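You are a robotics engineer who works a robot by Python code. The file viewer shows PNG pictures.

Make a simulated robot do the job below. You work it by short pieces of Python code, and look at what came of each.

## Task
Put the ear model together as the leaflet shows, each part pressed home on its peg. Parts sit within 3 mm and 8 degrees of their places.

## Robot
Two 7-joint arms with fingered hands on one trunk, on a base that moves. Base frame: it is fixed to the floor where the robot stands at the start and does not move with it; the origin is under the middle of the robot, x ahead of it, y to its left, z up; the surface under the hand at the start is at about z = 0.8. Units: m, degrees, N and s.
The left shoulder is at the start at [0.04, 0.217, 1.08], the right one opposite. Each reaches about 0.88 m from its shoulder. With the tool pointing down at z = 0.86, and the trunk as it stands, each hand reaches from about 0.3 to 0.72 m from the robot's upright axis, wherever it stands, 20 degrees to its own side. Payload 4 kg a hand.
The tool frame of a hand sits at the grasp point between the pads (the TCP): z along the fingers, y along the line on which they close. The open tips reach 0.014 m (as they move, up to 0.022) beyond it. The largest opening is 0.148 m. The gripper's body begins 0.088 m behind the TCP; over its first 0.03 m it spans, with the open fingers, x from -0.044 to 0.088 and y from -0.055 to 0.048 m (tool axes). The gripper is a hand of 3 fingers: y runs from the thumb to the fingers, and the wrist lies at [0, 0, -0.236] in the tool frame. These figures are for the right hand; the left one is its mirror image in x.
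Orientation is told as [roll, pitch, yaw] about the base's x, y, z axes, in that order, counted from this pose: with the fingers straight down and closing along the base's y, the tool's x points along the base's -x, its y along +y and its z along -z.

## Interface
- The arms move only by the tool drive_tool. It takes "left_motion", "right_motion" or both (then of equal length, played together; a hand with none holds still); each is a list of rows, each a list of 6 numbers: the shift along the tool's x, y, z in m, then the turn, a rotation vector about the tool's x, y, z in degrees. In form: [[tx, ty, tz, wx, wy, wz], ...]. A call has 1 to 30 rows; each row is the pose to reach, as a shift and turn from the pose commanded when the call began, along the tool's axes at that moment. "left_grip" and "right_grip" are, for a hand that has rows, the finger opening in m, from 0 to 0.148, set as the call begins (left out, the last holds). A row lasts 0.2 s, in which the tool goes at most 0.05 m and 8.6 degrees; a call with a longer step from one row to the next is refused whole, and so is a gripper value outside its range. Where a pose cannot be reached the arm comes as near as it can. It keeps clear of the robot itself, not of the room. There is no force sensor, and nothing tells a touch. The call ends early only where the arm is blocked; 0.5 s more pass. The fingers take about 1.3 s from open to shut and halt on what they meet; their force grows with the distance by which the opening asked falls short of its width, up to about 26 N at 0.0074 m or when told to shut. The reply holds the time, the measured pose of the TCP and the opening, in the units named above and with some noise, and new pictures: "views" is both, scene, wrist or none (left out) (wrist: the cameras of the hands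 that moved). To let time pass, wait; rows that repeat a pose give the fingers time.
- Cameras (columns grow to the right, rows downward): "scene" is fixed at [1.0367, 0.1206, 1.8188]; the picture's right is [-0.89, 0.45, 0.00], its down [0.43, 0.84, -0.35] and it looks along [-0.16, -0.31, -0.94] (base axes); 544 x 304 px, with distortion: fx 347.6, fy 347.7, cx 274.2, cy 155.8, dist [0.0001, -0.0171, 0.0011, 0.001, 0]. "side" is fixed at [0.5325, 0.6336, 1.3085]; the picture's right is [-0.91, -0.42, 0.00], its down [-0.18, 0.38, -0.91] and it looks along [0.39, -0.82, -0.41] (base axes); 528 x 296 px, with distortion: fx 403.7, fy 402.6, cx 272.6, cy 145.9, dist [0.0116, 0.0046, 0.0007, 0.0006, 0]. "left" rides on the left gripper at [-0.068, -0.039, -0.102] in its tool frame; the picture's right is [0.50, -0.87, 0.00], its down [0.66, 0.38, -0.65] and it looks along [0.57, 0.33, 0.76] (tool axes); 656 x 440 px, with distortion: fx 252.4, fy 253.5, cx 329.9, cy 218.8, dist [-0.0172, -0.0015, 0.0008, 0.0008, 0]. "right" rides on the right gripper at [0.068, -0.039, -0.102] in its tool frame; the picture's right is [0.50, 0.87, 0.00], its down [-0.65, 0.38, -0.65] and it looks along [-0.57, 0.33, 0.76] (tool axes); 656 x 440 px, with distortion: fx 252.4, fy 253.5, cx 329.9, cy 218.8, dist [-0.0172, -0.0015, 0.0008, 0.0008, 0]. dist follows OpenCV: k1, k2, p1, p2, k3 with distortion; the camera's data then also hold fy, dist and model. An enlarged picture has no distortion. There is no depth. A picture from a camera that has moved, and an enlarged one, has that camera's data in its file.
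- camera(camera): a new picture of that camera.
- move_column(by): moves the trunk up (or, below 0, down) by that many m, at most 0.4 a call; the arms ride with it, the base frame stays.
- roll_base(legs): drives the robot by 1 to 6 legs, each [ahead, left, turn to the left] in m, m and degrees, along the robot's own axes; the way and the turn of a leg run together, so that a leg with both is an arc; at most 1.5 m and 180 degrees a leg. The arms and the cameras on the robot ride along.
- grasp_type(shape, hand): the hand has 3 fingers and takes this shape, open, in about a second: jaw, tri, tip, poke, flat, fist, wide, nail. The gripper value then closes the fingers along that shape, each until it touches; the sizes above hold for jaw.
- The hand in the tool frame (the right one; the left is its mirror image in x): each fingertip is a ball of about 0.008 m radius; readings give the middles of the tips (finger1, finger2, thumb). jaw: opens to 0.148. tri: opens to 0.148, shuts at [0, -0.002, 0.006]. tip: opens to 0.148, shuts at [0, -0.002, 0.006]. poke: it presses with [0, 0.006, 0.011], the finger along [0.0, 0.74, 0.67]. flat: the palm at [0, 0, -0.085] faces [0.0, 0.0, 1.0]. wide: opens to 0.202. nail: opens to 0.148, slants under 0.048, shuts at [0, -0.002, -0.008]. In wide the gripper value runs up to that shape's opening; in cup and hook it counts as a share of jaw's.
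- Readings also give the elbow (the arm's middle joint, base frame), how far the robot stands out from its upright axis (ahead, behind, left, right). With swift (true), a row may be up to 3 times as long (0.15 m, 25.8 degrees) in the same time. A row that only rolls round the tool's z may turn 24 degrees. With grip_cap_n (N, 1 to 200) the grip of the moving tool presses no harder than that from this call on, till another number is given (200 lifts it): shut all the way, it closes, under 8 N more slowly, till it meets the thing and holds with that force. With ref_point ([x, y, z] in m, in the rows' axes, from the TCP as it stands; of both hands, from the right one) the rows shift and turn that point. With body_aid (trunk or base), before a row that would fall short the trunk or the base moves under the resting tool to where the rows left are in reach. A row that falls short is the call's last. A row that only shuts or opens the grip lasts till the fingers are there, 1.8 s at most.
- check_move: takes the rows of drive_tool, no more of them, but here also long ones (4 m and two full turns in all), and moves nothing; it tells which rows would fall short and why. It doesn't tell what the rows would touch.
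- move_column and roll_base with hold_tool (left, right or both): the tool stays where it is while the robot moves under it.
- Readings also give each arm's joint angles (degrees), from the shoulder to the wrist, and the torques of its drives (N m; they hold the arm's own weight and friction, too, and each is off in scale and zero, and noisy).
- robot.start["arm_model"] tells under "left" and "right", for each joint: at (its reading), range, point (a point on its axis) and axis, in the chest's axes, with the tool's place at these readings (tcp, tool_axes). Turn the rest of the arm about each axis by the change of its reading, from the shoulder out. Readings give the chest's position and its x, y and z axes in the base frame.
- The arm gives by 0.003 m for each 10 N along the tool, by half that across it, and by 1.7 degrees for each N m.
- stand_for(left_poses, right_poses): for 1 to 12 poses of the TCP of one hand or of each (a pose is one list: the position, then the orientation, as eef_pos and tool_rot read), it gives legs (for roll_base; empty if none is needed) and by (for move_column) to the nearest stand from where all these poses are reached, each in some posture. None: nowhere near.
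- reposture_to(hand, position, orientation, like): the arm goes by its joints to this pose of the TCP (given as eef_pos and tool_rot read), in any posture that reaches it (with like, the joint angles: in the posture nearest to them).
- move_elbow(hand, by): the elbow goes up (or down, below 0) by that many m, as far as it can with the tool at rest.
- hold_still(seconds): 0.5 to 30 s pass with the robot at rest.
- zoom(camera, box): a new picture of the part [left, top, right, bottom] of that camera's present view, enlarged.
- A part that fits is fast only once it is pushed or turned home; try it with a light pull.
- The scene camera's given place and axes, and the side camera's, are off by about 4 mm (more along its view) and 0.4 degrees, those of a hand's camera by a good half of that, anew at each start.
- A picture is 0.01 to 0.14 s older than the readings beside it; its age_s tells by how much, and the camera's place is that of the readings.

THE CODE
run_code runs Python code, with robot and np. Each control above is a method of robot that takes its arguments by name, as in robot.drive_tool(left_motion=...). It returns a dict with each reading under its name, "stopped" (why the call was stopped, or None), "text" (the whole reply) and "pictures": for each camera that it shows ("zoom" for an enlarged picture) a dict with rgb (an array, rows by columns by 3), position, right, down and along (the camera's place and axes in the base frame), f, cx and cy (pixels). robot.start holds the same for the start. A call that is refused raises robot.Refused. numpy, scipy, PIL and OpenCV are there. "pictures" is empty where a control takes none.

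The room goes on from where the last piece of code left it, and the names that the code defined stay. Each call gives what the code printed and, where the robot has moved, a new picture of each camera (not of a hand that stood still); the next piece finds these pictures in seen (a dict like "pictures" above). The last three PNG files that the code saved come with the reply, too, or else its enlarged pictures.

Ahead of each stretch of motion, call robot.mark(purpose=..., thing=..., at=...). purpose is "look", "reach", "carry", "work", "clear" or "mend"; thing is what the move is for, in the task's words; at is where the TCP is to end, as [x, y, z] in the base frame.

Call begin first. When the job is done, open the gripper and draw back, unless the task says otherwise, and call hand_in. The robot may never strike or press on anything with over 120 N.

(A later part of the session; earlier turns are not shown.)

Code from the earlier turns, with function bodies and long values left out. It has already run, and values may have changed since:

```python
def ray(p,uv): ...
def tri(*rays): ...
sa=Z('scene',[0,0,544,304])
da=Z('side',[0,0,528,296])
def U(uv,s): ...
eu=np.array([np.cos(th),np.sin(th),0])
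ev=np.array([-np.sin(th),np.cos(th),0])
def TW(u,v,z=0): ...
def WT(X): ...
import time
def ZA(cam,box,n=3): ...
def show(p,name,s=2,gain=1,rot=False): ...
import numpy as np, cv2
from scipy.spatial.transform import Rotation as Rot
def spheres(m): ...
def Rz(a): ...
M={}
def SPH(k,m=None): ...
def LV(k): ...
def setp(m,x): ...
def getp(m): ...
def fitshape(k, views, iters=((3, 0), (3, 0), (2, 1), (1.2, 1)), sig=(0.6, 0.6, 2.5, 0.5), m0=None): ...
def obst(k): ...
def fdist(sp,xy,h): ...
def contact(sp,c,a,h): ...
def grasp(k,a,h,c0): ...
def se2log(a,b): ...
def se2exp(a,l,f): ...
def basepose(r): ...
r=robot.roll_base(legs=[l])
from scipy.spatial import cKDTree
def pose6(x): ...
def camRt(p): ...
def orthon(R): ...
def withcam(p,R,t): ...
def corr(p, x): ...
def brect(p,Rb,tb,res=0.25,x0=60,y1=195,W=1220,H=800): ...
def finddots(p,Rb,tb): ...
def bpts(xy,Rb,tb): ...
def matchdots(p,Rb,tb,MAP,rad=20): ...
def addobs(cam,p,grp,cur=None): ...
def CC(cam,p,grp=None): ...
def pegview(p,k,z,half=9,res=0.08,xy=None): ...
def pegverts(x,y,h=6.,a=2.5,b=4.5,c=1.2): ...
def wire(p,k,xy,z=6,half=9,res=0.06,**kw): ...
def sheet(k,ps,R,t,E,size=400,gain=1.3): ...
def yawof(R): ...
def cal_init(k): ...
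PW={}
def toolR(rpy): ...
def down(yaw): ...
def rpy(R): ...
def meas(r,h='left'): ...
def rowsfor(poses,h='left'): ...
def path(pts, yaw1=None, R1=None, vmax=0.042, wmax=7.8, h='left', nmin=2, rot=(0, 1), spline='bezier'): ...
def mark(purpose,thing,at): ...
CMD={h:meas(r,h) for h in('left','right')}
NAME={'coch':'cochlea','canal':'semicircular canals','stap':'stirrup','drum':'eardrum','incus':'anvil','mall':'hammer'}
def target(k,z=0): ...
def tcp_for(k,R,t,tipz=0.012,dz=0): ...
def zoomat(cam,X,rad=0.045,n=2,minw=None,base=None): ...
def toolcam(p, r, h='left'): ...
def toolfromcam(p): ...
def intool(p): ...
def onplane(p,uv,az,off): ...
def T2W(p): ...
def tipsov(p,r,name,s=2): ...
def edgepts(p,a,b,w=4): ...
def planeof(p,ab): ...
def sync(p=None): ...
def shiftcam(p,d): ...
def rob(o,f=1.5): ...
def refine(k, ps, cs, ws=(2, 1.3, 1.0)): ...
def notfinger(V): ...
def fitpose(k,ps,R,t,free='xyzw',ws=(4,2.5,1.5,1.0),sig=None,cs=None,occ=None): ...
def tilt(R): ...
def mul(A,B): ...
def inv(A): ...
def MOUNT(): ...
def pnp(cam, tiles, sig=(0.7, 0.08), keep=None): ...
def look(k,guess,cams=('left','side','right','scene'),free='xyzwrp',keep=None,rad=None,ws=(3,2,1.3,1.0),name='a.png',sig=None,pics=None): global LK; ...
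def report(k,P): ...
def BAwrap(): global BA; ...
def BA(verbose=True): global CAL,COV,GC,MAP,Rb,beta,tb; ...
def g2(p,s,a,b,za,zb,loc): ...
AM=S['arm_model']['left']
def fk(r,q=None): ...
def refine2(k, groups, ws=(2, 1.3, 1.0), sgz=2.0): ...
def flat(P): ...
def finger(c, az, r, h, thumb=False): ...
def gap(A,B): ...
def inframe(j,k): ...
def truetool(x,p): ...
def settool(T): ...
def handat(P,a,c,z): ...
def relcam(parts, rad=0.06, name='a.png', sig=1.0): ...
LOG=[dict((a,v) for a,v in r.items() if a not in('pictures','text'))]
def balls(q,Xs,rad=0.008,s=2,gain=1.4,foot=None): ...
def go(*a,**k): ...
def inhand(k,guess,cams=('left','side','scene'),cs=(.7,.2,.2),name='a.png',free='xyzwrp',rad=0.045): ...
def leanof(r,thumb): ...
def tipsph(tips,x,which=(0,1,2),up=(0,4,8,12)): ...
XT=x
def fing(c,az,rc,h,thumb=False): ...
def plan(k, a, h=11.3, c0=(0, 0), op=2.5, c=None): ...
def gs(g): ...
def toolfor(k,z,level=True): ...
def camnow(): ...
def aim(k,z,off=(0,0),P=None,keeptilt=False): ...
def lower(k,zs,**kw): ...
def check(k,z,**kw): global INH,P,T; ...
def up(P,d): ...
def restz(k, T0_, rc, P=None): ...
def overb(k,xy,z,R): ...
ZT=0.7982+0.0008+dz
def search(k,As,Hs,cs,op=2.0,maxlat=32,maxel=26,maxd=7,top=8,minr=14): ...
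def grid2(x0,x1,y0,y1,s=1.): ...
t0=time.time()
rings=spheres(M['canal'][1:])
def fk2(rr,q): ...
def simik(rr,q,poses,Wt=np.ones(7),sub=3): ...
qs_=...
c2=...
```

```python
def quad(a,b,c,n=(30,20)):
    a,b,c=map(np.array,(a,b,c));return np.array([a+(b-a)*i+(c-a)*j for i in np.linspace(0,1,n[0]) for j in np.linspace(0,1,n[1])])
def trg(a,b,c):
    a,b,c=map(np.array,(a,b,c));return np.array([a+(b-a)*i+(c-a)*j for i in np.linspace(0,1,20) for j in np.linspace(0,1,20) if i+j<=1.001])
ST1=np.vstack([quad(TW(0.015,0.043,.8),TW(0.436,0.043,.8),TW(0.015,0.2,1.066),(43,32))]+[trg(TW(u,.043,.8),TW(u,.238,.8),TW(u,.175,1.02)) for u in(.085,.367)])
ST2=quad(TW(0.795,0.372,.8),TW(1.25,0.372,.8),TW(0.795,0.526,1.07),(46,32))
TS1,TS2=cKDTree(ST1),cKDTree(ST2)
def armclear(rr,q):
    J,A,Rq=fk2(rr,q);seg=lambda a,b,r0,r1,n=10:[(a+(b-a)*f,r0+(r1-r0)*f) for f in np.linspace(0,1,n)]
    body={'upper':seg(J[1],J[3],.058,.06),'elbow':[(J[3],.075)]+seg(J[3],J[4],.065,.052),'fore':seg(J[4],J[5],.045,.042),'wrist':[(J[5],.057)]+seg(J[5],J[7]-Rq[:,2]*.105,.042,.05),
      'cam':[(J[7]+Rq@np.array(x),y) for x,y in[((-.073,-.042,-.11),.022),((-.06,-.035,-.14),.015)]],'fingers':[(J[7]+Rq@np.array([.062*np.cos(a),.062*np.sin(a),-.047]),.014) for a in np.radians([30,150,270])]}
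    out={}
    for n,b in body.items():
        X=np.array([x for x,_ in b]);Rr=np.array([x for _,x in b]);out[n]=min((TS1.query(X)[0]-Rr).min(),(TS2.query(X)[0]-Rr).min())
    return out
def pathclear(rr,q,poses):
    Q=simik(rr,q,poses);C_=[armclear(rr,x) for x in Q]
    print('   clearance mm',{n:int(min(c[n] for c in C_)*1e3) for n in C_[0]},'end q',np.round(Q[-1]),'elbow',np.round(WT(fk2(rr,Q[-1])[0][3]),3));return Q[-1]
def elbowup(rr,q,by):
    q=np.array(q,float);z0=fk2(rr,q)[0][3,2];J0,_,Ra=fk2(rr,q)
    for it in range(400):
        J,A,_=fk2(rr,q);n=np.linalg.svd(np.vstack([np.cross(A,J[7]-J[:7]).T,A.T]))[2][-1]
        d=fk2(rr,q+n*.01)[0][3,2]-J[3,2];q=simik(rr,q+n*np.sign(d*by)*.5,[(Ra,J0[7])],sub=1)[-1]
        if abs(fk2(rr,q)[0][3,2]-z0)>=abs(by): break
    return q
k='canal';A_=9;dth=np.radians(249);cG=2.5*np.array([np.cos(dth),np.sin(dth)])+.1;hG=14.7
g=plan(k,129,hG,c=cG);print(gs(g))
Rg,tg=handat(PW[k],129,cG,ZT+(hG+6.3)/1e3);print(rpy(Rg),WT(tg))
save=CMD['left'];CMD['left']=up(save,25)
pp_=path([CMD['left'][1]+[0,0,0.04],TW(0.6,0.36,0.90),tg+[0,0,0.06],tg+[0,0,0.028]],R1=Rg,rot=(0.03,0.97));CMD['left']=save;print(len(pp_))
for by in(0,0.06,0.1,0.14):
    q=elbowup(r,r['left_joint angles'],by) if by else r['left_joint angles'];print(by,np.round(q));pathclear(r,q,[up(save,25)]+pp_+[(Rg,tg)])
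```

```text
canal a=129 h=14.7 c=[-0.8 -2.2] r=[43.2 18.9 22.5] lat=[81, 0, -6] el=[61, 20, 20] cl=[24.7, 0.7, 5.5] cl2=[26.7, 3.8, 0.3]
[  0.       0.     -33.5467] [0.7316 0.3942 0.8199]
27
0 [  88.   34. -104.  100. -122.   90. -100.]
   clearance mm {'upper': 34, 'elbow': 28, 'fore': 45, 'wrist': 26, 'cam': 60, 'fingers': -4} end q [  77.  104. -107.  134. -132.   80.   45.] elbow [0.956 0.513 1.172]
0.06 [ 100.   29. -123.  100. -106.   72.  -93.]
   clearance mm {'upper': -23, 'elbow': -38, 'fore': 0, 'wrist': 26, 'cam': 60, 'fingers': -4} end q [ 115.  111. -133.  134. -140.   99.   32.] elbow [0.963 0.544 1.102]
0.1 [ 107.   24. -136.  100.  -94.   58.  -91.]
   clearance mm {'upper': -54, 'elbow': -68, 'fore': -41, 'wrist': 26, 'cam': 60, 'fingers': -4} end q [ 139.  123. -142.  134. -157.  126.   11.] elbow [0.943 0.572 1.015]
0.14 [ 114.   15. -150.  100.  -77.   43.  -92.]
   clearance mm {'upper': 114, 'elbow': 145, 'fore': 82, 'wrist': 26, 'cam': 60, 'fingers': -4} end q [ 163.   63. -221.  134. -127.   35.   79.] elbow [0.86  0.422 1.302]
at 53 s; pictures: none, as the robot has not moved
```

```python
def plan2(k,a,h,c,sp,own,op=2.5):
    c=np.array(c,float);Cn=[contact(sp,c,a+120*i,h) for i in range(3)];ob=obst(k);rr=np.array([x[0] for x in Cn]);ro=rr.max()+1.6+op
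    f=lambda O,rs:[round(min(gap(fing(c,a+120*i,x,h,i==0),O) for x in rs(i)),1) for i in range(3)]
    return f"a={a} h={h} c={np.round(c,1)} r={np.round(rr,1)} lat={[round(float(np.degrees(np.arctan2(x[3][0]*x[2][1]-x[3][1]*x[2][0],x[2][:2]@x[3])))) for x in Cn]} el={round(float(np.degrees(np.arcsin(Cn[0][2][2]))))} own={f(own,lambda i:[rr[i]])} own_open={f(own,lambda i:np.linspace(rr[i],ro,4))} board={f(ob,lambda i:[rr[i]])} board_open={f(ob,lambda i:np.linspace(rr[i],ro-1,4))}"
bulb=spheres(M['canal'][:1])
for h in(13,14):
    for a in(123,126,129):
        for d in(4,6):
            print(plan2('canal',a,h,d*np.array([np.cos(np.radians(a+120)),np.sin(np.radians(a+120))])+.1,bulb,rings))
s2=ZA('scene',(60,150,170,240),2);show(s2,'a.png',2,1.2);d2=ZA('side',(95,25,215,155),2);show(d2,'b.png',2,1.2)
```

```text
a=123 h=13 c=[-1.7 -3.5] r=[23.8 17.9 23.6] lat=[18, 0, -9] el=17 own=[-1.8, 29.3, 5.5] own_open=[-3.1, 29.3, 5.2] board=[12.5, 1.8, 4.3] board_open=[12.5, 1.8, 2.1]
a=123 h=13 c=[-2.6 -5.2] r=[24.3 15.9 24.3] lat=[16, 0, -14] el=16 own=[-0.6, 29.3, 7.1] own_open=[-2.0, 29.3, 6.7] board=[10.9, 1.8, 4.5] board_open=[10.9, 1.8, 2.8]
a=126 h=13 c=[-1.5 -3.6] r=[23.7 17.9 23.6] lat=[15, 0, -9] el=16 own=[-1.0, 29.7, 4.5] own_open=[-2.3, 29.7, 4.0] board=[11.4, 0.8, 4.1] board_open=[11.4, 0.6, 1.9]
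a=126 h=13 c=[-2.3 -5.4] r=[24.3 15.9 24.3] lat=[14, 0, -14] el=15 own=[0.3, 29.7, 6.1] own_open=[-1.1, 29.7, 5.5] board=[9.8, 0.8, 4.5] board_open=[9.8, 0.6, 2.4]
a=129 h=13 c=[-1.3 -3.6] r=[23.6 17.9 23.6] lat=[12, 0, -9] el=16 own=[-0.2, 29.9, 3.5] own_open=[-1.4, 29.9, 2.9] board=[10.4, -0.2, 3.9] board_open=[10.4, -0.8, 1.8]
a=129 h=13 c=[-2.1 -5.5] r=[24.3 15.9 24.2] lat=[14, 0, -14] el=15 own=[1.2, 29.9, 5.1] own_open=[-0.1, 29.9, 4.4] board=[8.8, -0.2, 4.2] board_open=[8.8, -0.8, 2.1]
a=123 h=14 c=[-1.7 -3.5] r=[23.5 17.6 23.3] lat=[15, 0, -9] el=19 own=[-0.9, 29.3, 6.1] own_open=[-2.2, 29.3, 5.7] board=[12.7, 2.3, 5.2] board_open=[12.7, 2.2, 3.1]
a=123 h=14 c=[-2.6 -5.2] r=[24.  15.6 23.9] lat=[17, 0, -14] el=18 own=[0.2, 29.3, 7.6] own_open=[-1.1, 29.3, 7.2] board=[11.1, 2.3, 4.7] board_open=[11.1, 2.2, 3.8]
a=126 h=14 c=[-1.5 -3.6] r=[23.4 17.6 23.3] lat=[12, 0, -9] el=18 own=[-0.2, 29.6, 5.1] own_open=[-1.4, 29.6, 4.6] board=[11.7, 1.3, 5.0] board_open=[11.7, 1.0, 2.9]
a=126 h=14 c=[-2.3 -5.4] r=[24.  15.6 23.9] lat=[14, 0, -14] el=18 own=[1.0, 29.6, 6.6] own_open=[-0.3, 29.6, 6.0] board=[10.1, 1.3, 5.4] board_open=[10.1, 1.0, 3.4]
a=129 h=14 c=[-1.3 -3.6] r=[23.3 17.6 23.3] lat=[9, 0, -9] el=18 own=[0.6, 29.7, 4.2] own_open=[-0.6, 29.7, 3.5] board=[10.6, 0.3, 4.9] board_open=[10.6, -0.3, 2.8]
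a=129 h=14 c=[-2.1 -5.5] r=[24.  15.6 23.9] lat=[14, 0, -14] el=18 own=[1.9, 29.7, 5.6] own_open=[0.6, 29.7, 4.9] board=[9.1, 0.3, 5.1] board_open=[9.1, -0.3, 3.0]
at 53 s; pictures: a.png, b.png
```

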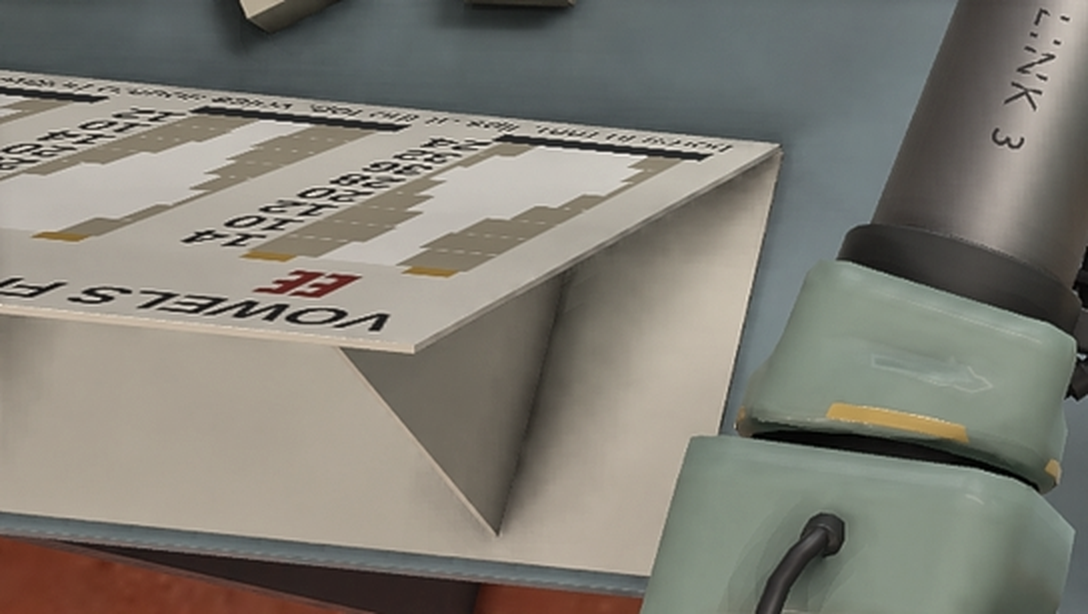

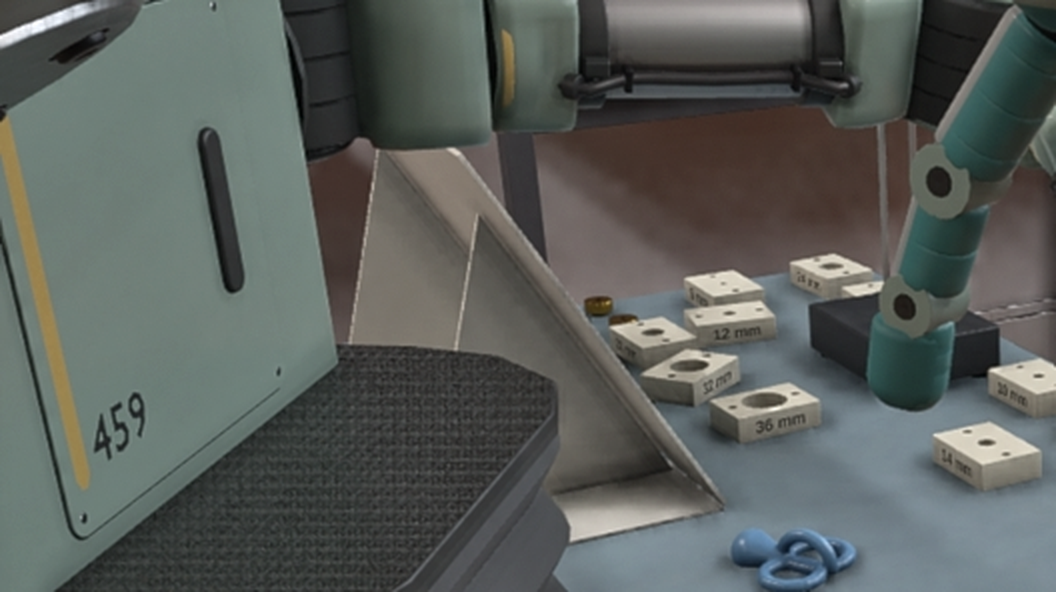

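```python
x,e=tri(ray(CC('scene',s2),U((414,350),2)),ray(CC('side',d2),U((458,148),2)));print(WT(x),e)
x,e=tri(ray(CC('scene',s2),U((778,146),2)),ray(CC('side',d2),U((722,500),2)));print(WT(x),e)
ST2=quad(TW(0.812,0.372,.8),TW(1.25,0.372,.8),TW(0.812,0.53,1.07),(46,32));TS2=cKDTree(ST2)
aG=127;hG=14;cG=5.3*np.array([np.cos(np.radians(aG+120)),np.sin(np.radians(aG+120))])+.1
print(plan2('canal',aG,hG,cG,bulb,rings))
Rg,tg=handat(PW[k],aG,cG,ZT+(hG+6.3)/1e3)
save=CMD['left'];CMD['left']=up(save,25)
for mid,rot in[((0.6,0.36,0.90),(0.03,0.97)),((0.6,0.30,0.90),(0.03,0.97)),((0.6,0.42,0.90),(0.03,0.97)),((0.6,0.36,0.86),(0.03,0.97)),((0.6,0.36,0.98),(0.03,0.97))]:
    pp_=path([CMD['left'][1]+[0,0,0.03],TW(*mid),tg+[0,0,0.06],tg+[0,0,0.028]],R1=Rg,rot=rot);print(mid,len(pp_));pathclear(r,r['left_joint angles'],[up(save,25)]+pp_+[(Rg,tg)])
CMD['left']=save
```

```text
[0.8115 0.5273 1.0683] [0.00026811116987269227, 0.00026811116987228905]
[0.8155 0.3775 0.8072] [0.000766717649376255, 0.000766717649376545]
a=127 h=14 c=[-2.  -4.8] r=[23.8 16.3 23.7] lat=[12, 0, -12] el=18 own=[0.9, 29.7, 5.8] own_open=[-0.4, 29.7, 5.1] board=[10.3, 0.9, 5.1] board_open=[10.3, 0.6, 3.1]
(0.6, 0.36, 0.9) 26
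   clearance mm {'upper': 35, 'elbow': 28, 'fore': 46, 'wrist': 38, 'cam': 62, 'fingers': 9} end q [  78.  105. -107.  134. -132.   79.   43.] elbow [0.958 0.515 1.172]
(0.6, 0.3, 0.9) 26
   clearance mm {'upper': 35, 'elbow': 26, 'fore': 45, 'wrist': 38, 'cam': 62, 'fingers': 9} end q [  79.  105. -108.  134. -132.   80.   43.] elbow [0.958 0.516 1.171]
(0.6, 0.42, 0.9) 26
   clearance mm {'upper': 35, 'elbow': 30, 'fore': 47, 'wrist': 38, 'cam': 62, 'fingers': 9} end q [  76.  105. -107.  134. -132.   79.   43.] elbow [0.957 0.514 1.174]
(0.6, 0.36, 0.86) 26
   clearance mm {'upper': 34, 'elbow': 32, 'fore': 48, 'wrist': 38, 'cam': 62, 'fingers': 9} end q [  75.  104. -105.  134. -132.   78.   44.] elbow [0.957 0.513 1.176]
(0.6, 0.36, 0.98) 26
   clearance mm {'upper': 35, 'elbow': 20, 'fore': 40, 'wrist': 38, 'cam': 62, 'fingers': 9} end q [  83.  105. -112.  134. -133.   81.   41.] elbow [0.959 0.519 1.165]
at 53 s; pictures: none, as the robot has not moved
```

```python
t0_=CMD['left'][1]
pp_=[CMD['left']]+path([t0_+[0,0,0.12],TW(0.56,0.40,0.865),tg+[0,0,0.06],tg+[0,0,0.03]],R1=Rg,rot=(0.045,0.985),wmax=8.4,vmax=0.046);print(len(pp_))
pathclear(r,r['left_joint angles'],pp_+[(Rg,tg)]);print(np.round([np.r_[(x[1]-t0_)*1e3,rpy(x[0])[2]] for x in pp_[:6]],1))
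assert len(pp_)<=30
mark('reach',NAME[k],tg)
go(pp_,grip=0.057)
print(armclear(r,r['left_joint angles']))
T,p=relcam([k],rad=0.06);settool(T)
A3={'canal':p}
```

```text
26
   clearance mm {'upper': 34, 'elbow': 31, 'fore': 48, 'wrist': 38, 'cam': 62, 'fingers': 9} end q [  76.  105. -106.  134. -132.   79.   43.] elbow [0.957 0.514 1.175]
[[  0.    0.    0.  151.8]
 [  0.1  -0.    4.1 151.8]
 [  2.   -0.6  16.3 151.8]
 [ 11.4  -3.4  34.2 158.1]
 [ 27.1  -8.2  46.4 166.2]
 [ 45.5 -14.1  53.4 174.4]]
t 60.1 stop None {"left joints allow a turn about the tool's z of": [220.0, -170.0]} pos [ 1.1775 -0.2676  0.8464] rot [-0.3, 0.4, -35.6] err mm [-0.6 -0.5 -2.8] deg [-0.01  0.5  -0.05] w 0.0559
   tips [[-0.0308, 0.0181, 0.0058], [0.0317, 0.0183, 0.0056], [-0.0002, -0.0374, 0.0058]] q [78.5, 107.1, -103.4, 136.5, -130.1, 83.5, 39.8] elbow [0.964 0.527 1.182] chest z 1.1726
   tq [0.87, 3.04, 3.84, 4.7, -0.16, 0.3, 0.02]
{'upper': np.float64(0.051813563898186935), 'elbow': np.float64(0.036813563898186935), 'fore': np.float64(0.05173733276859062), 'wrist': np.float64(0.042823177776779825), 'cam': np.float64(0.0751834362598034), 'fingers': np.float64(0.006033187565537513)}
   camera shift [ 0.33  1.6   0.6  -0.03]
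   cmd<- [-0.52 -0.34 -1.62] [ 0.07  0.51 -0.02]
at 60 s; pictures: scene, left, side, a.png
```

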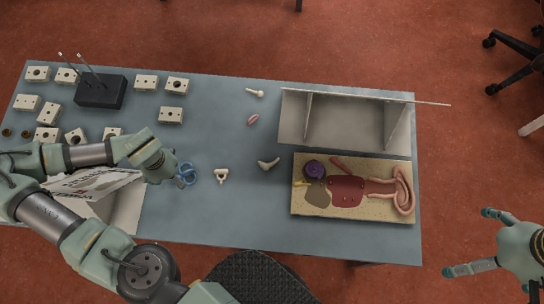

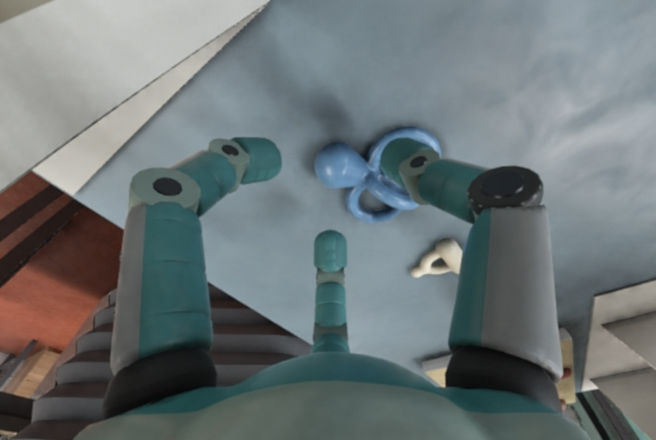

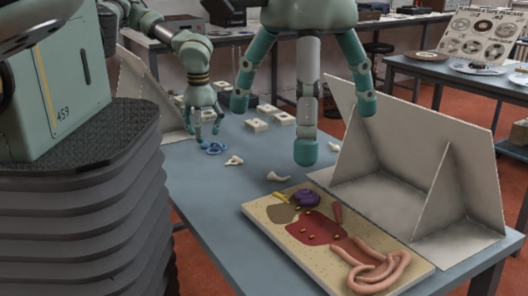

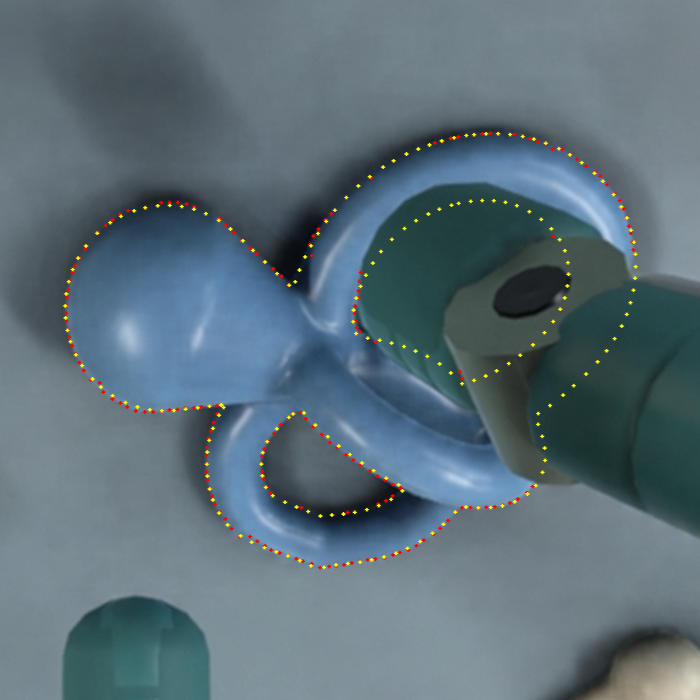

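```python
go(path([tg+[0,0,.012],tg],R1=Rg,vmax=0.013,nmin=3),grip=0.034)
P,T,H,pp=inhand(k,PW[k],free='xyw',rad=0.06,name='b.png');e=(T[1]-tg)*1e3;print('tool err',e,rpy(T[0])-rpy(Rg),'part moved',(P[1]-PW[k][1])*1e3,yawof(P[0])-yawof(PW[k][0]));print(armclear(r,r['left_joint angles']))
if np.abs(e).max()<1.2:
    go([CMD['left']],grip=0.0,grip_cap_n=8)
    P,T,INH,pp=inhand(k,P,rad=0.06)
```

```text
t 61.4 stop None {"left joints allow a turn about the tool's z of": [220.0, -170.0]} pos [ 1.1768 -0.2678  0.8205] rot [0.0, -0.1, -35.6] err mm [-1.3 -0.7  1.3] deg [-0.06 -0.08 -0.05] w 0.0337
   tips [[-0.0172, 0.0097, 0.0042], [0.0187, 0.0107, 0.0036], [0.0007, -0.0213, 0.0037]] q [76.8, 104.4, -108.5, 134.7, -133.0, 77.7, 44.4] elbow [0.958 0.515 1.18 ] chest z 1.1726
   tq [1.32, 3.79, 3.46, 4.79, -0.13, 0.24, 0.01]
canal at [729.77 394.23   0.  ] yaw 108.37 tilt [0. 0.] [(169, 0.17), (199, 0.13), (238, 0.09)] sd [0.16 0.2  0.12] 
   in hand [ 4.18 -1.54 20.35] tool z 20.35
tool err [-0.0235  0.1902  0.0493] [-0.0255 -0.0396 -0.0841] part moved [0.8363 0.9084 0.    ] 0.9144965586659737
{'upper': np.float64(0.047743214671397166), 'elbow': np.float64(0.034275139188350526), 'fore': np.float64(0.0487432078161468), 'wrist': np.float64(0.03582157874071597), 'cam': np.float64(0.06066258124585467), 'fingers': np.float64(0.010558484372923125)}
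t 63.5 stop None {"left joints allow a turn about the tool's z of": [220.0, -170.0]} pos [ 1.1766 -0.268   0.8201] rot [0.0, -0.1, -35.6] err mm [-1.5 -0.9  0.9] deg [-0.06 -0.08 -0.05] w 0.0211
   tips [[-0.0021, 0.0021, 0.0039], [0.0178, 0.0109, 0.0048], [-0.0003, -0.02, 0.0057]] q [76.8, 104.4, -108.5, 134.6, -133.0, 77.7, 44.4] elbow [0.955 0.513 1.181] chest z 1.1726
   tq [1.54, 4.12, 3.57, 4.98, -0.12, 0.21, -0.02]
canal at [727.17 394.72  -0.78] yaw 109.52 tilt [-0.61  1.35] [(54, 0.38), (114, 0.39), (112, 0.42)] sd [0.2  0.32 0.31 0.27 0.21 0.24] 
   in hand [ 7.65 -1.23 20.73] tool z 19.95
at 64 s; pictures: scene, left, side, b.png, a.png
```

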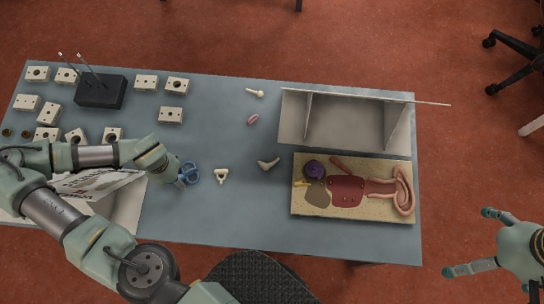

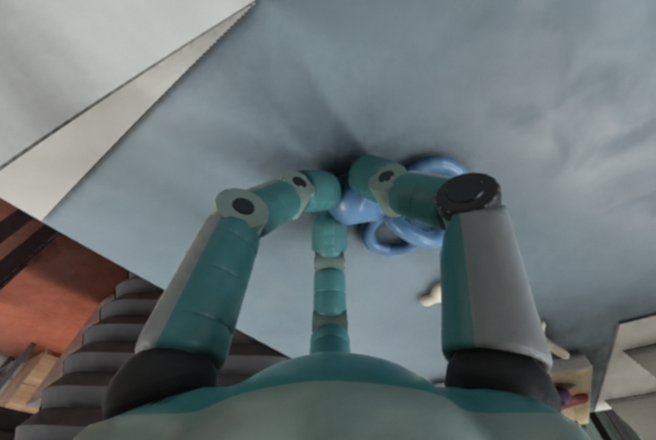

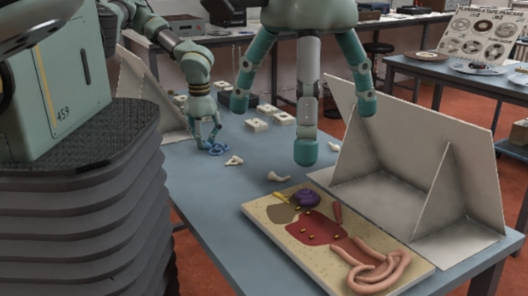

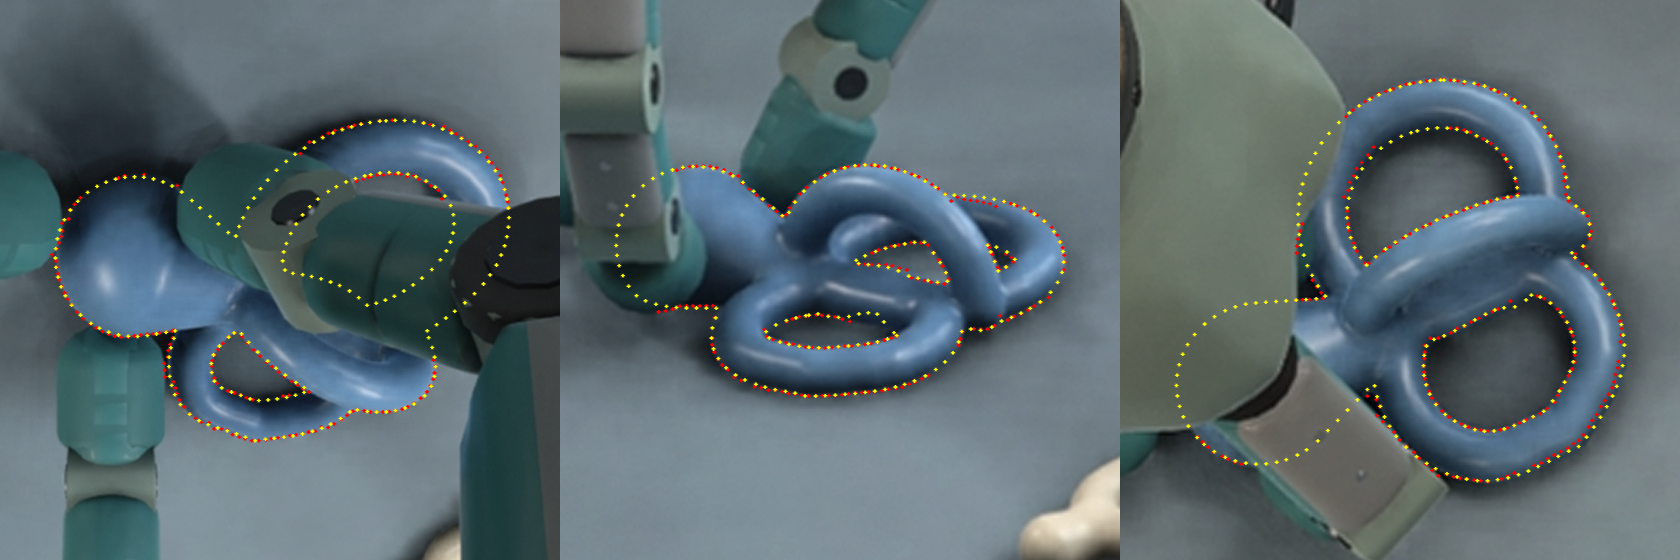

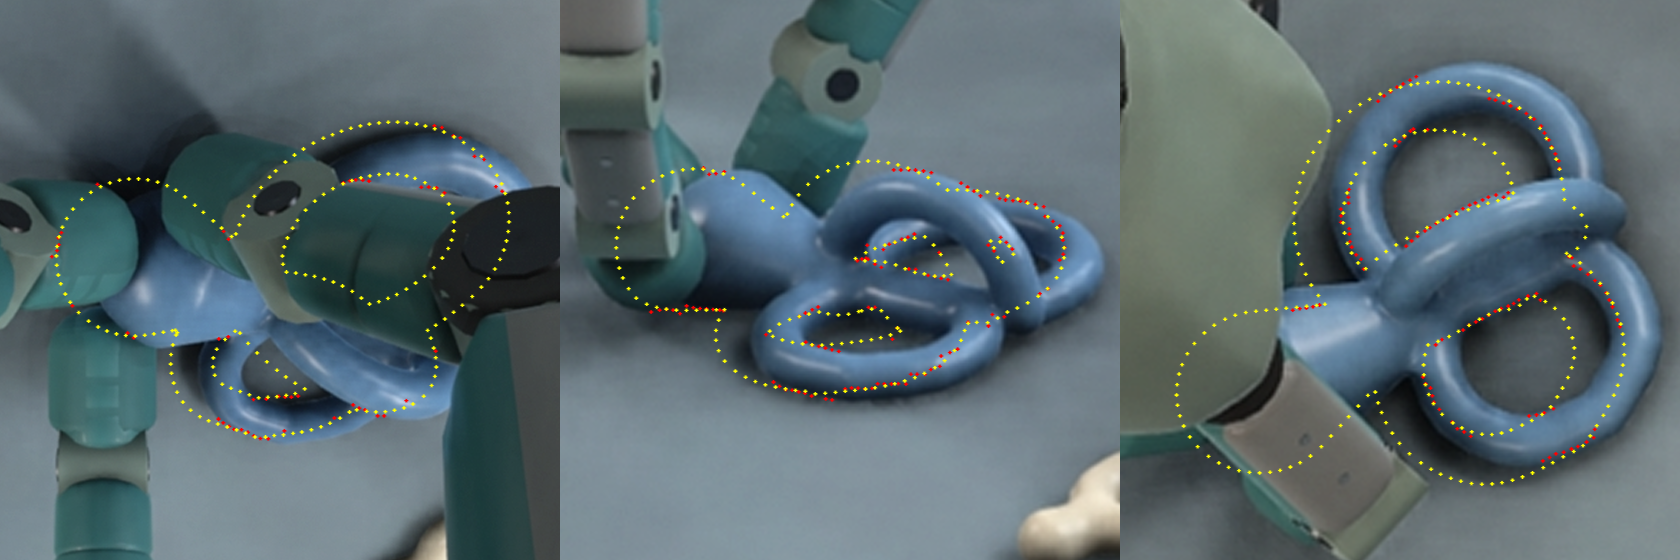

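```python
g0=(P[0],P[1]+(-0.008*eu-0.003*ev))
ps=[CC(c,pp[c]) for c in pp]
R,t,E,info,sd,qs=fitpose(k,ps,*flat(g0),free='xyw',cs=[.7,.2,.2],ws=(6,4,2.5))
P,T,INH,pp=inhand(k,(R,t),rad=0.06)
def gaps(k,H,tips=None,sp=None):
    s_=SPH(k) if sp is None else sp;s_=np.c_[s_[:,:3]@H[0].T+H[1]*1e3,s_[:,3]];return [round(gap(tipsph(tips or r['left_fingertips'],XT,(i,),up=(0,3,6,9,12,16)),s_),2) for i in range(3)]
print(gaps(k,INH,sp=bulb),gaps(k,INH,sp=rings))
print('before shutting',gaps(k,H,LOG[-2]['left_fingertips'],bulb),gaps(k,H,LOG[-2]['left_fingertips'],rings))
f7=ZA('left',(240,140,440,275),2);show(f7,'b.png',2,1.5)
```

```text
canal at [721.77 389.81  -0.2 ] yaw 108.58 tilt [-0.08 -0.39] [(141, 0.17), (203, 0.1), (269, 0.11)] sd [0.17 0.25 0.27 0.11 0.1  0.14] 
   in hand [12.02 -6.02 19.45] tool z 19.25
[-3.88, -3.25, -2.65] [27.22, 13.41, 7.49]
before shutting [3.93, -0.94, 0.17] [34.53, 5.95, 0.93]
at 64 s; pictures: a.png, b.png
```

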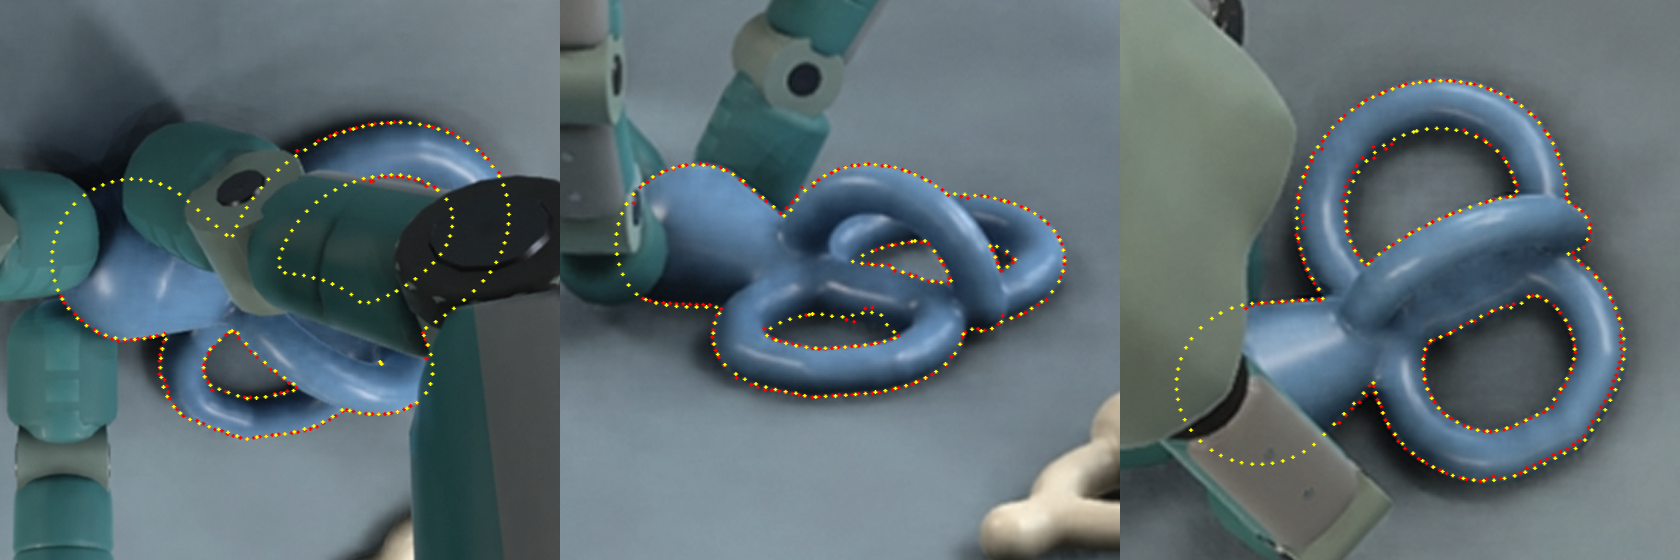

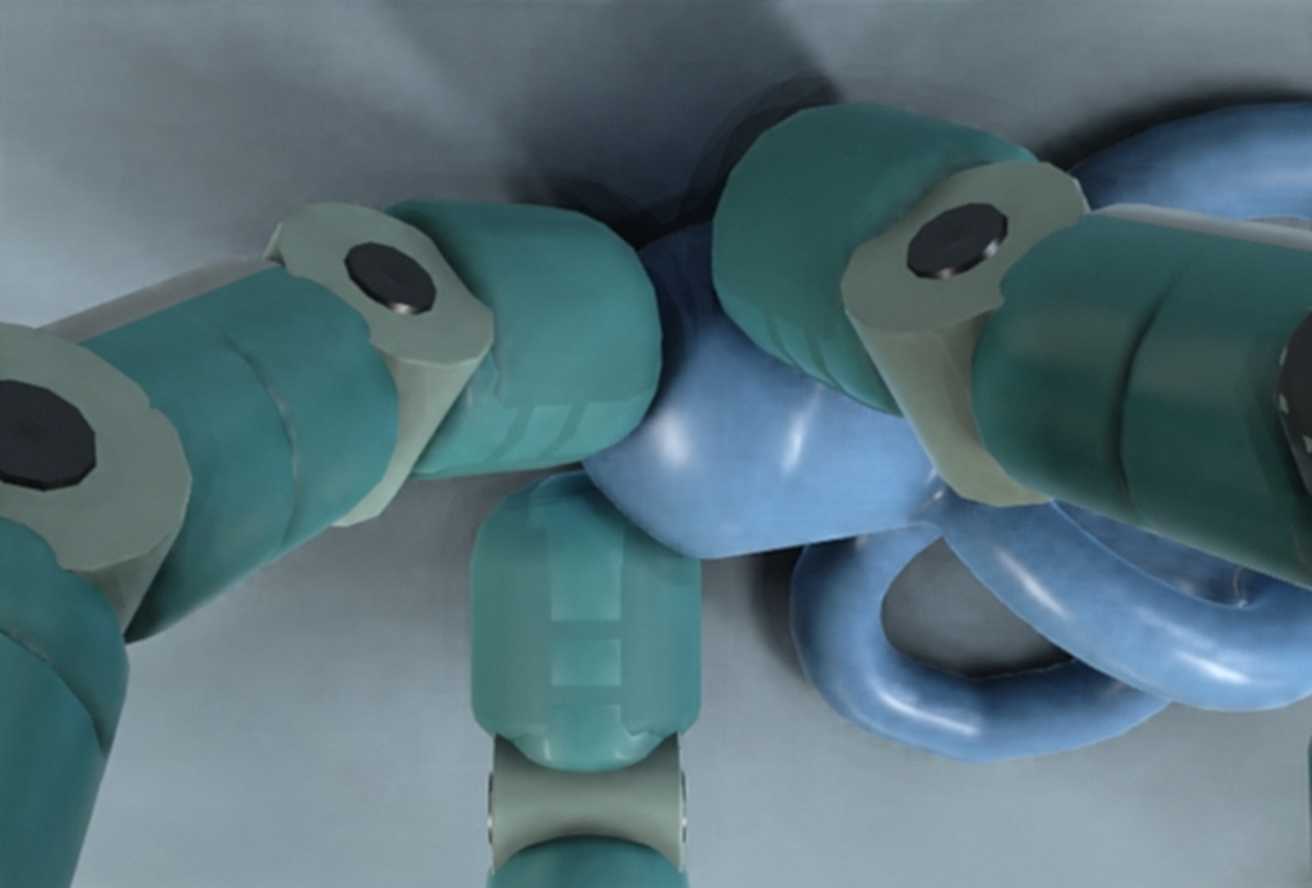

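```python
PW[k]=flat(P);settool(T)
def leanhand(P,a,cen,lean,depth):
    # thumb at azimuth a (part frame), raised by leaning; the tool's axis passes through cen (mm), the tips' centres lie depth mm short of it
    R=down(yawof(P[0])+a+90);az=np.radians(yawof(P[0])+a);axis=np.array([np.sin(az),-np.cos(az),0]);R=Rot.from_rotvec(axis*np.radians(lean)).as_matrix()@R
    return R,P[1]+P[0]@np.array(cen)/1e3-R[:,2]*(depth+6.3)/1e3
def handsph(Th,P,rc):
    D=mul(inv(P),Th);out=[]
    for i,az in enumerate((150,30,270)):
        f=fing((0,0),az,rc[i] if np.ndim(rc) else rc,0,i==2);X=np.c_[f[:,:2],6.3-f[:,2]];out.append(np.c_[X@D[0].T+D[1]*1e3,f[:,3]])
    return out
for a,le,dp_ in[(129,5,7.7),(130,5,7.7),(129,7,7.5),(128,7,7.7)]:
    Th=leanhand(PW[k],a,(0.1,0.1,7.1),le,dp_)
    print(a,le,dp_,[(rc,[round(f[0,2],1) for f in handsph(Th,PW[k],rc)],[round(gap(f,rings),1) for f in handsph(Th,PW[k],rc)],[round(gap(f,obst(k)),1) for f in handsph(Th,PW[k],rc)]) for rc in(20.3,25.5)])
Rg,tg=leanhand(PW[k],129,(0.1,0.1,7.1),7,7.7);print(rpy(Rg),(tg-T[1])*1e3)
pp_=[CMD['left']]+path([T[1]+[0,0,.008],tg+[0,0,.008],tg],R1=Rg,nmin=4);pathclear(r,r['left_joint angles'],pp_)
```

```text
cmd<- [-0.15 -0.14 -1.05] [-0.04  0.   -0.08]
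129 5 7.7 [(20.3, [np.float64(13.9), np.float64(13.9), np.float64(16.5)], [28.7, 2.0, 1.2], [-0.1, 5.6, 14.1]), (25.5, [np.float64(13.7), np.float64(13.7), np.float64(17.0)], [33.9, 0.9, 0.3], [-0.8, 2.2, 16.1])]
130 5 7.7 [(20.3, [np.float64(13.9), np.float64(13.9), np.float64(16.5)], [28.8, 1.7, 1.3], [-0.4, 5.7, 13.8]), (25.5, [np.float64(13.7), np.float64(13.7), np.float64(17.0)], [33.9, 0.6, 0.5], [-1.2, 2.3, 15.7])]
129 7 7.5 [(20.3, [np.float64(13.3), np.float64(13.3), np.float64(17.0)], [28.8, 1.7, 1.6], [-0.6, 5.1, 14.2]), (25.5, [np.float64(13.0), np.float64(13.0), np.float64(17.7)], [33.9, 0.6, 1.0], [-1.3, 1.6, 16.2])]
128 7 7.7 [(20.3, [np.float64(13.5), np.float64(13.5), np.float64(17.2)], [28.8, 2.2, 1.7], [-0.2, 5.2, 14.6]), (25.5, [np.float64(13.2), np.float64(13.2), np.float64(17.9)], [33.9, 1.1, 1.0], [-0.8, 1.6, 16.7])]
[ -7.       0.     -32.4247] [-12.4896   3.596    1.7427]
   clearance mm {'upper': 44, 'elbow': 31, 'fore': 42, 'wrist': 38, 'cam': 55, 'fingers': 11} end q [  77.  103. -111.  140. -144.   77.   57.] elbow [0.957 0.508 1.175]
at 64 s; pictures: none, as the robot has not moved
```

```python
Rg,tg=leanhand(PW[k],127,(0.1,0.1,7.1),6,8.2)
print([(rc,[round(gap(f,rings),1) for f in handsph((Rg,tg),PW[k],rc)],[round(gap(f,obst(k)),1) for f in handsph((Rg,tg),PW[k],rc)]) for rc in(20.3,25.5)])
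mark('mend',NAME[k],tg)
go([CMD['left']]+path([T[1]+[0,0,.008],tg+[0,0,.008],tg],R1=Rg,nmin=4),grip=0.030)
P,T,H,pp=inhand(k,PW[k],free='xyw',rad=0.06)
Rg,tg=leanhand(flat(P),127,(0.1,0.1,7.1),6,8.2);print('tool err',(T[1]-tg)*1e3,rpy(T[0])-rpy(Rg),'part moved',(P[1]-PW[k][1])*1e3,yawof(P[0])-yawof(PW[k][0]));print(gaps(k,H,sp=bulb),gaps(k,H,sp=rings))
```

```text
[(20.3, [28.8, 2.8, 1.6], [0.5, 5.6, 15.0]), (25.5, [33.9, 1.9, 0.9], [-0.0, 2.2, 17.1])]
t 65.6 stop None {"left joints allow a turn about the tool's z of": [240.0, -160.0]} pos [ 1.1634 -0.2651  0.8224] rot [-6.0, -0.3, -34.5] err mm [-2.  -1.3  2. ] deg [-0.17 -0.25 -0.08] w 0.0289
   tips [[-0.0186, 0.0105, 0.0063], [0.0196, 0.0118, 0.0061], [-0.0002, -0.0237, 0.0071]] q [76.9, 103.6, -110.0, 139.2, -142.5, 77.2, 54.2] elbow [0.956 0.509 1.177] chest z 1.1726
   tq [1.03, 3.6, 2.93, 5.28, -0.32, 0.1, 0.05]
canal at [721.3 389.5   0. ] yaw 107.37 tilt [0. 0.] [(170, 0.17), (183, 0.11), (219, 0.11)] sd [0.16 0.2  0.13] 
   in hand [-1.47  1.33 22.25] tool z 22.26
tool err [-1.4542  0.4196  0.7436] [-0.0453 -0.1935  1.1442] part moved [-0.5631 -0.0062  0.    ] -1.2056134970282102
[-0.27, 3.54, 3.34] [31.11, 0.72, -0.03]
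at 66 s; pictures: scene, left, side, a.png
```

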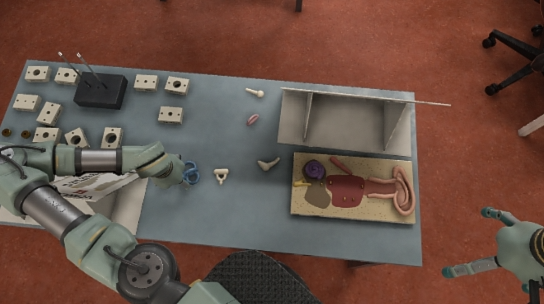

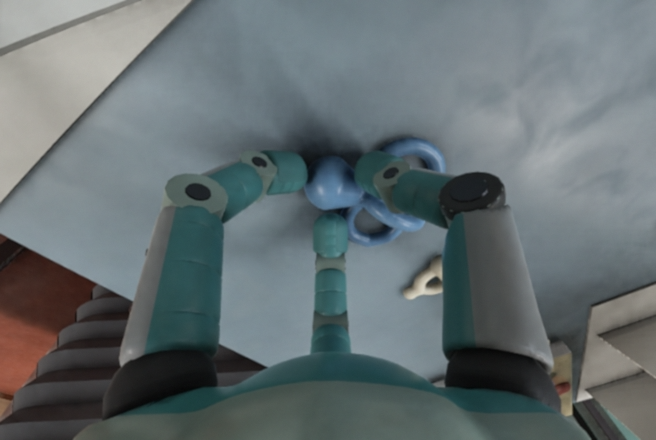

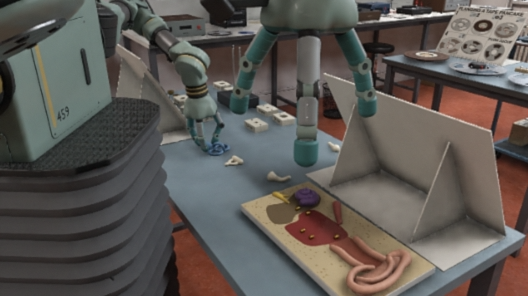

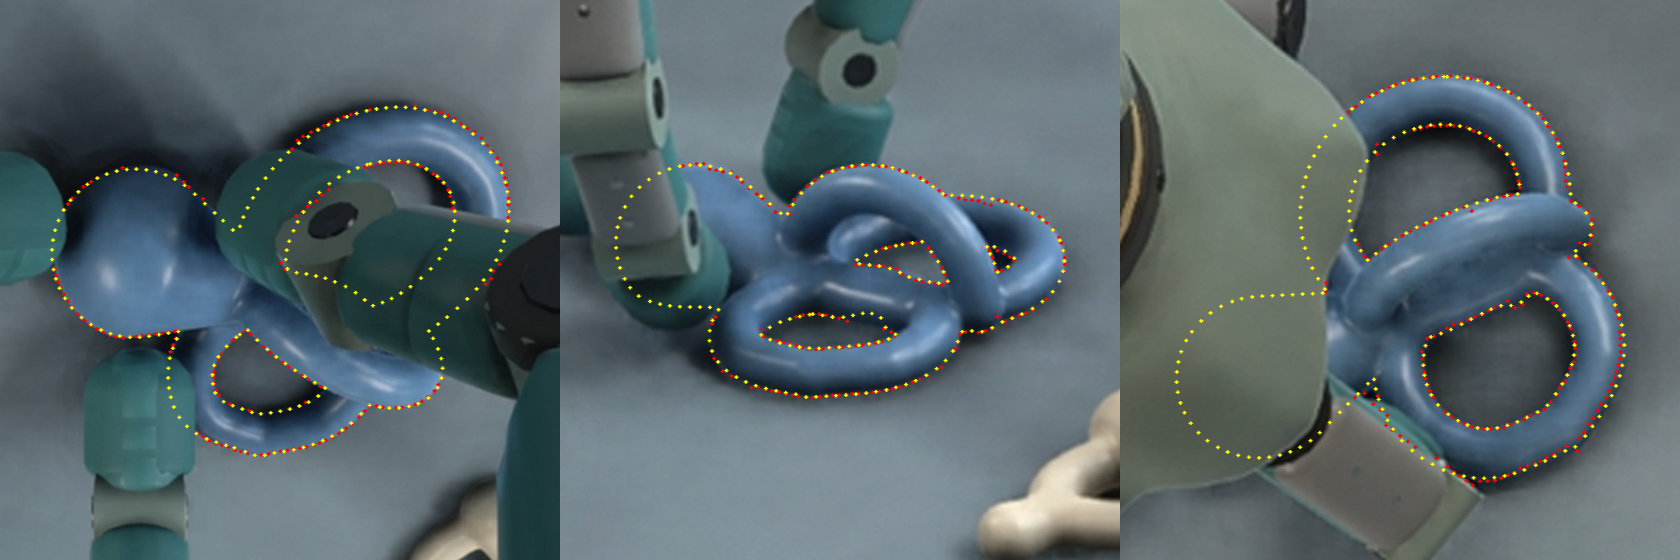

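```python
go([CMD['left']],grip=0.0,grip_cap_n=8)
P,T,INH,pp=inhand(k,flat(P),rad=0.06);print(gaps(k,INH,sp=bulb),gaps(k,INH,sp=rings))
def placeclear(k,H,tips=None,z=0):
    Th=mul((np.eye(3),np.array([0,0,z/1e3])),inv(H));out=[]
    for i in range(3):
        f=tipsph(tips or r['left_fingertips'],XT,(i,),up=(0,4,8,12,16,20));out.append(round(gap(np.c_[f[:,:3]@Th[0].T+Th[1]*1e3,f[:,3]],obst(k)),1))
    return out
print('clearance on the board',placeclear(k,INH),placeclear(k,INH,z=2))
```

```text
t 66.7 stop None {"left joints allow a turn about the tool's z of": [240.0, -160.0]} pos [ 1.1635 -0.2652  0.8224] rot [-6.1, -0.3, -34.5] err mm [-1.9 -1.4  2. ] deg [-0.25 -0.19 -0.08] w 0.0198
   tips [[-0.0154, 0.009, 0.006], [0.0163, 0.0102, 0.0057], [0.0007, -0.0174, 0.0061]] q [76.9, 103.6, -110.0, 139.2, -142.5, 77.2, 54.2] elbow [0.956 0.509 1.177] chest z 1.1726
   tq [1.15, 3.6, 3.28, 4.98, -0.25, 0.2, -0.01]
canal at [721.82 391.41  -0.89] yaw 108.55 tilt [-0.07  0.23] [(165, 0.18), (188, 0.1), (212, 0.12)] sd [0.18 0.25 0.29 0.13 0.11 0.17] 
   in hand [-1.3   3.52 22.28] tool z 21.64
[-4.29, -0.89, -0.31] [26.57, 1.15, 0.54]
clearance on the board [2.3, 5.4, 17.6] [3.3, 6.9, 18.5]
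at 67 s; pictures: scene, left, side, a.png
```

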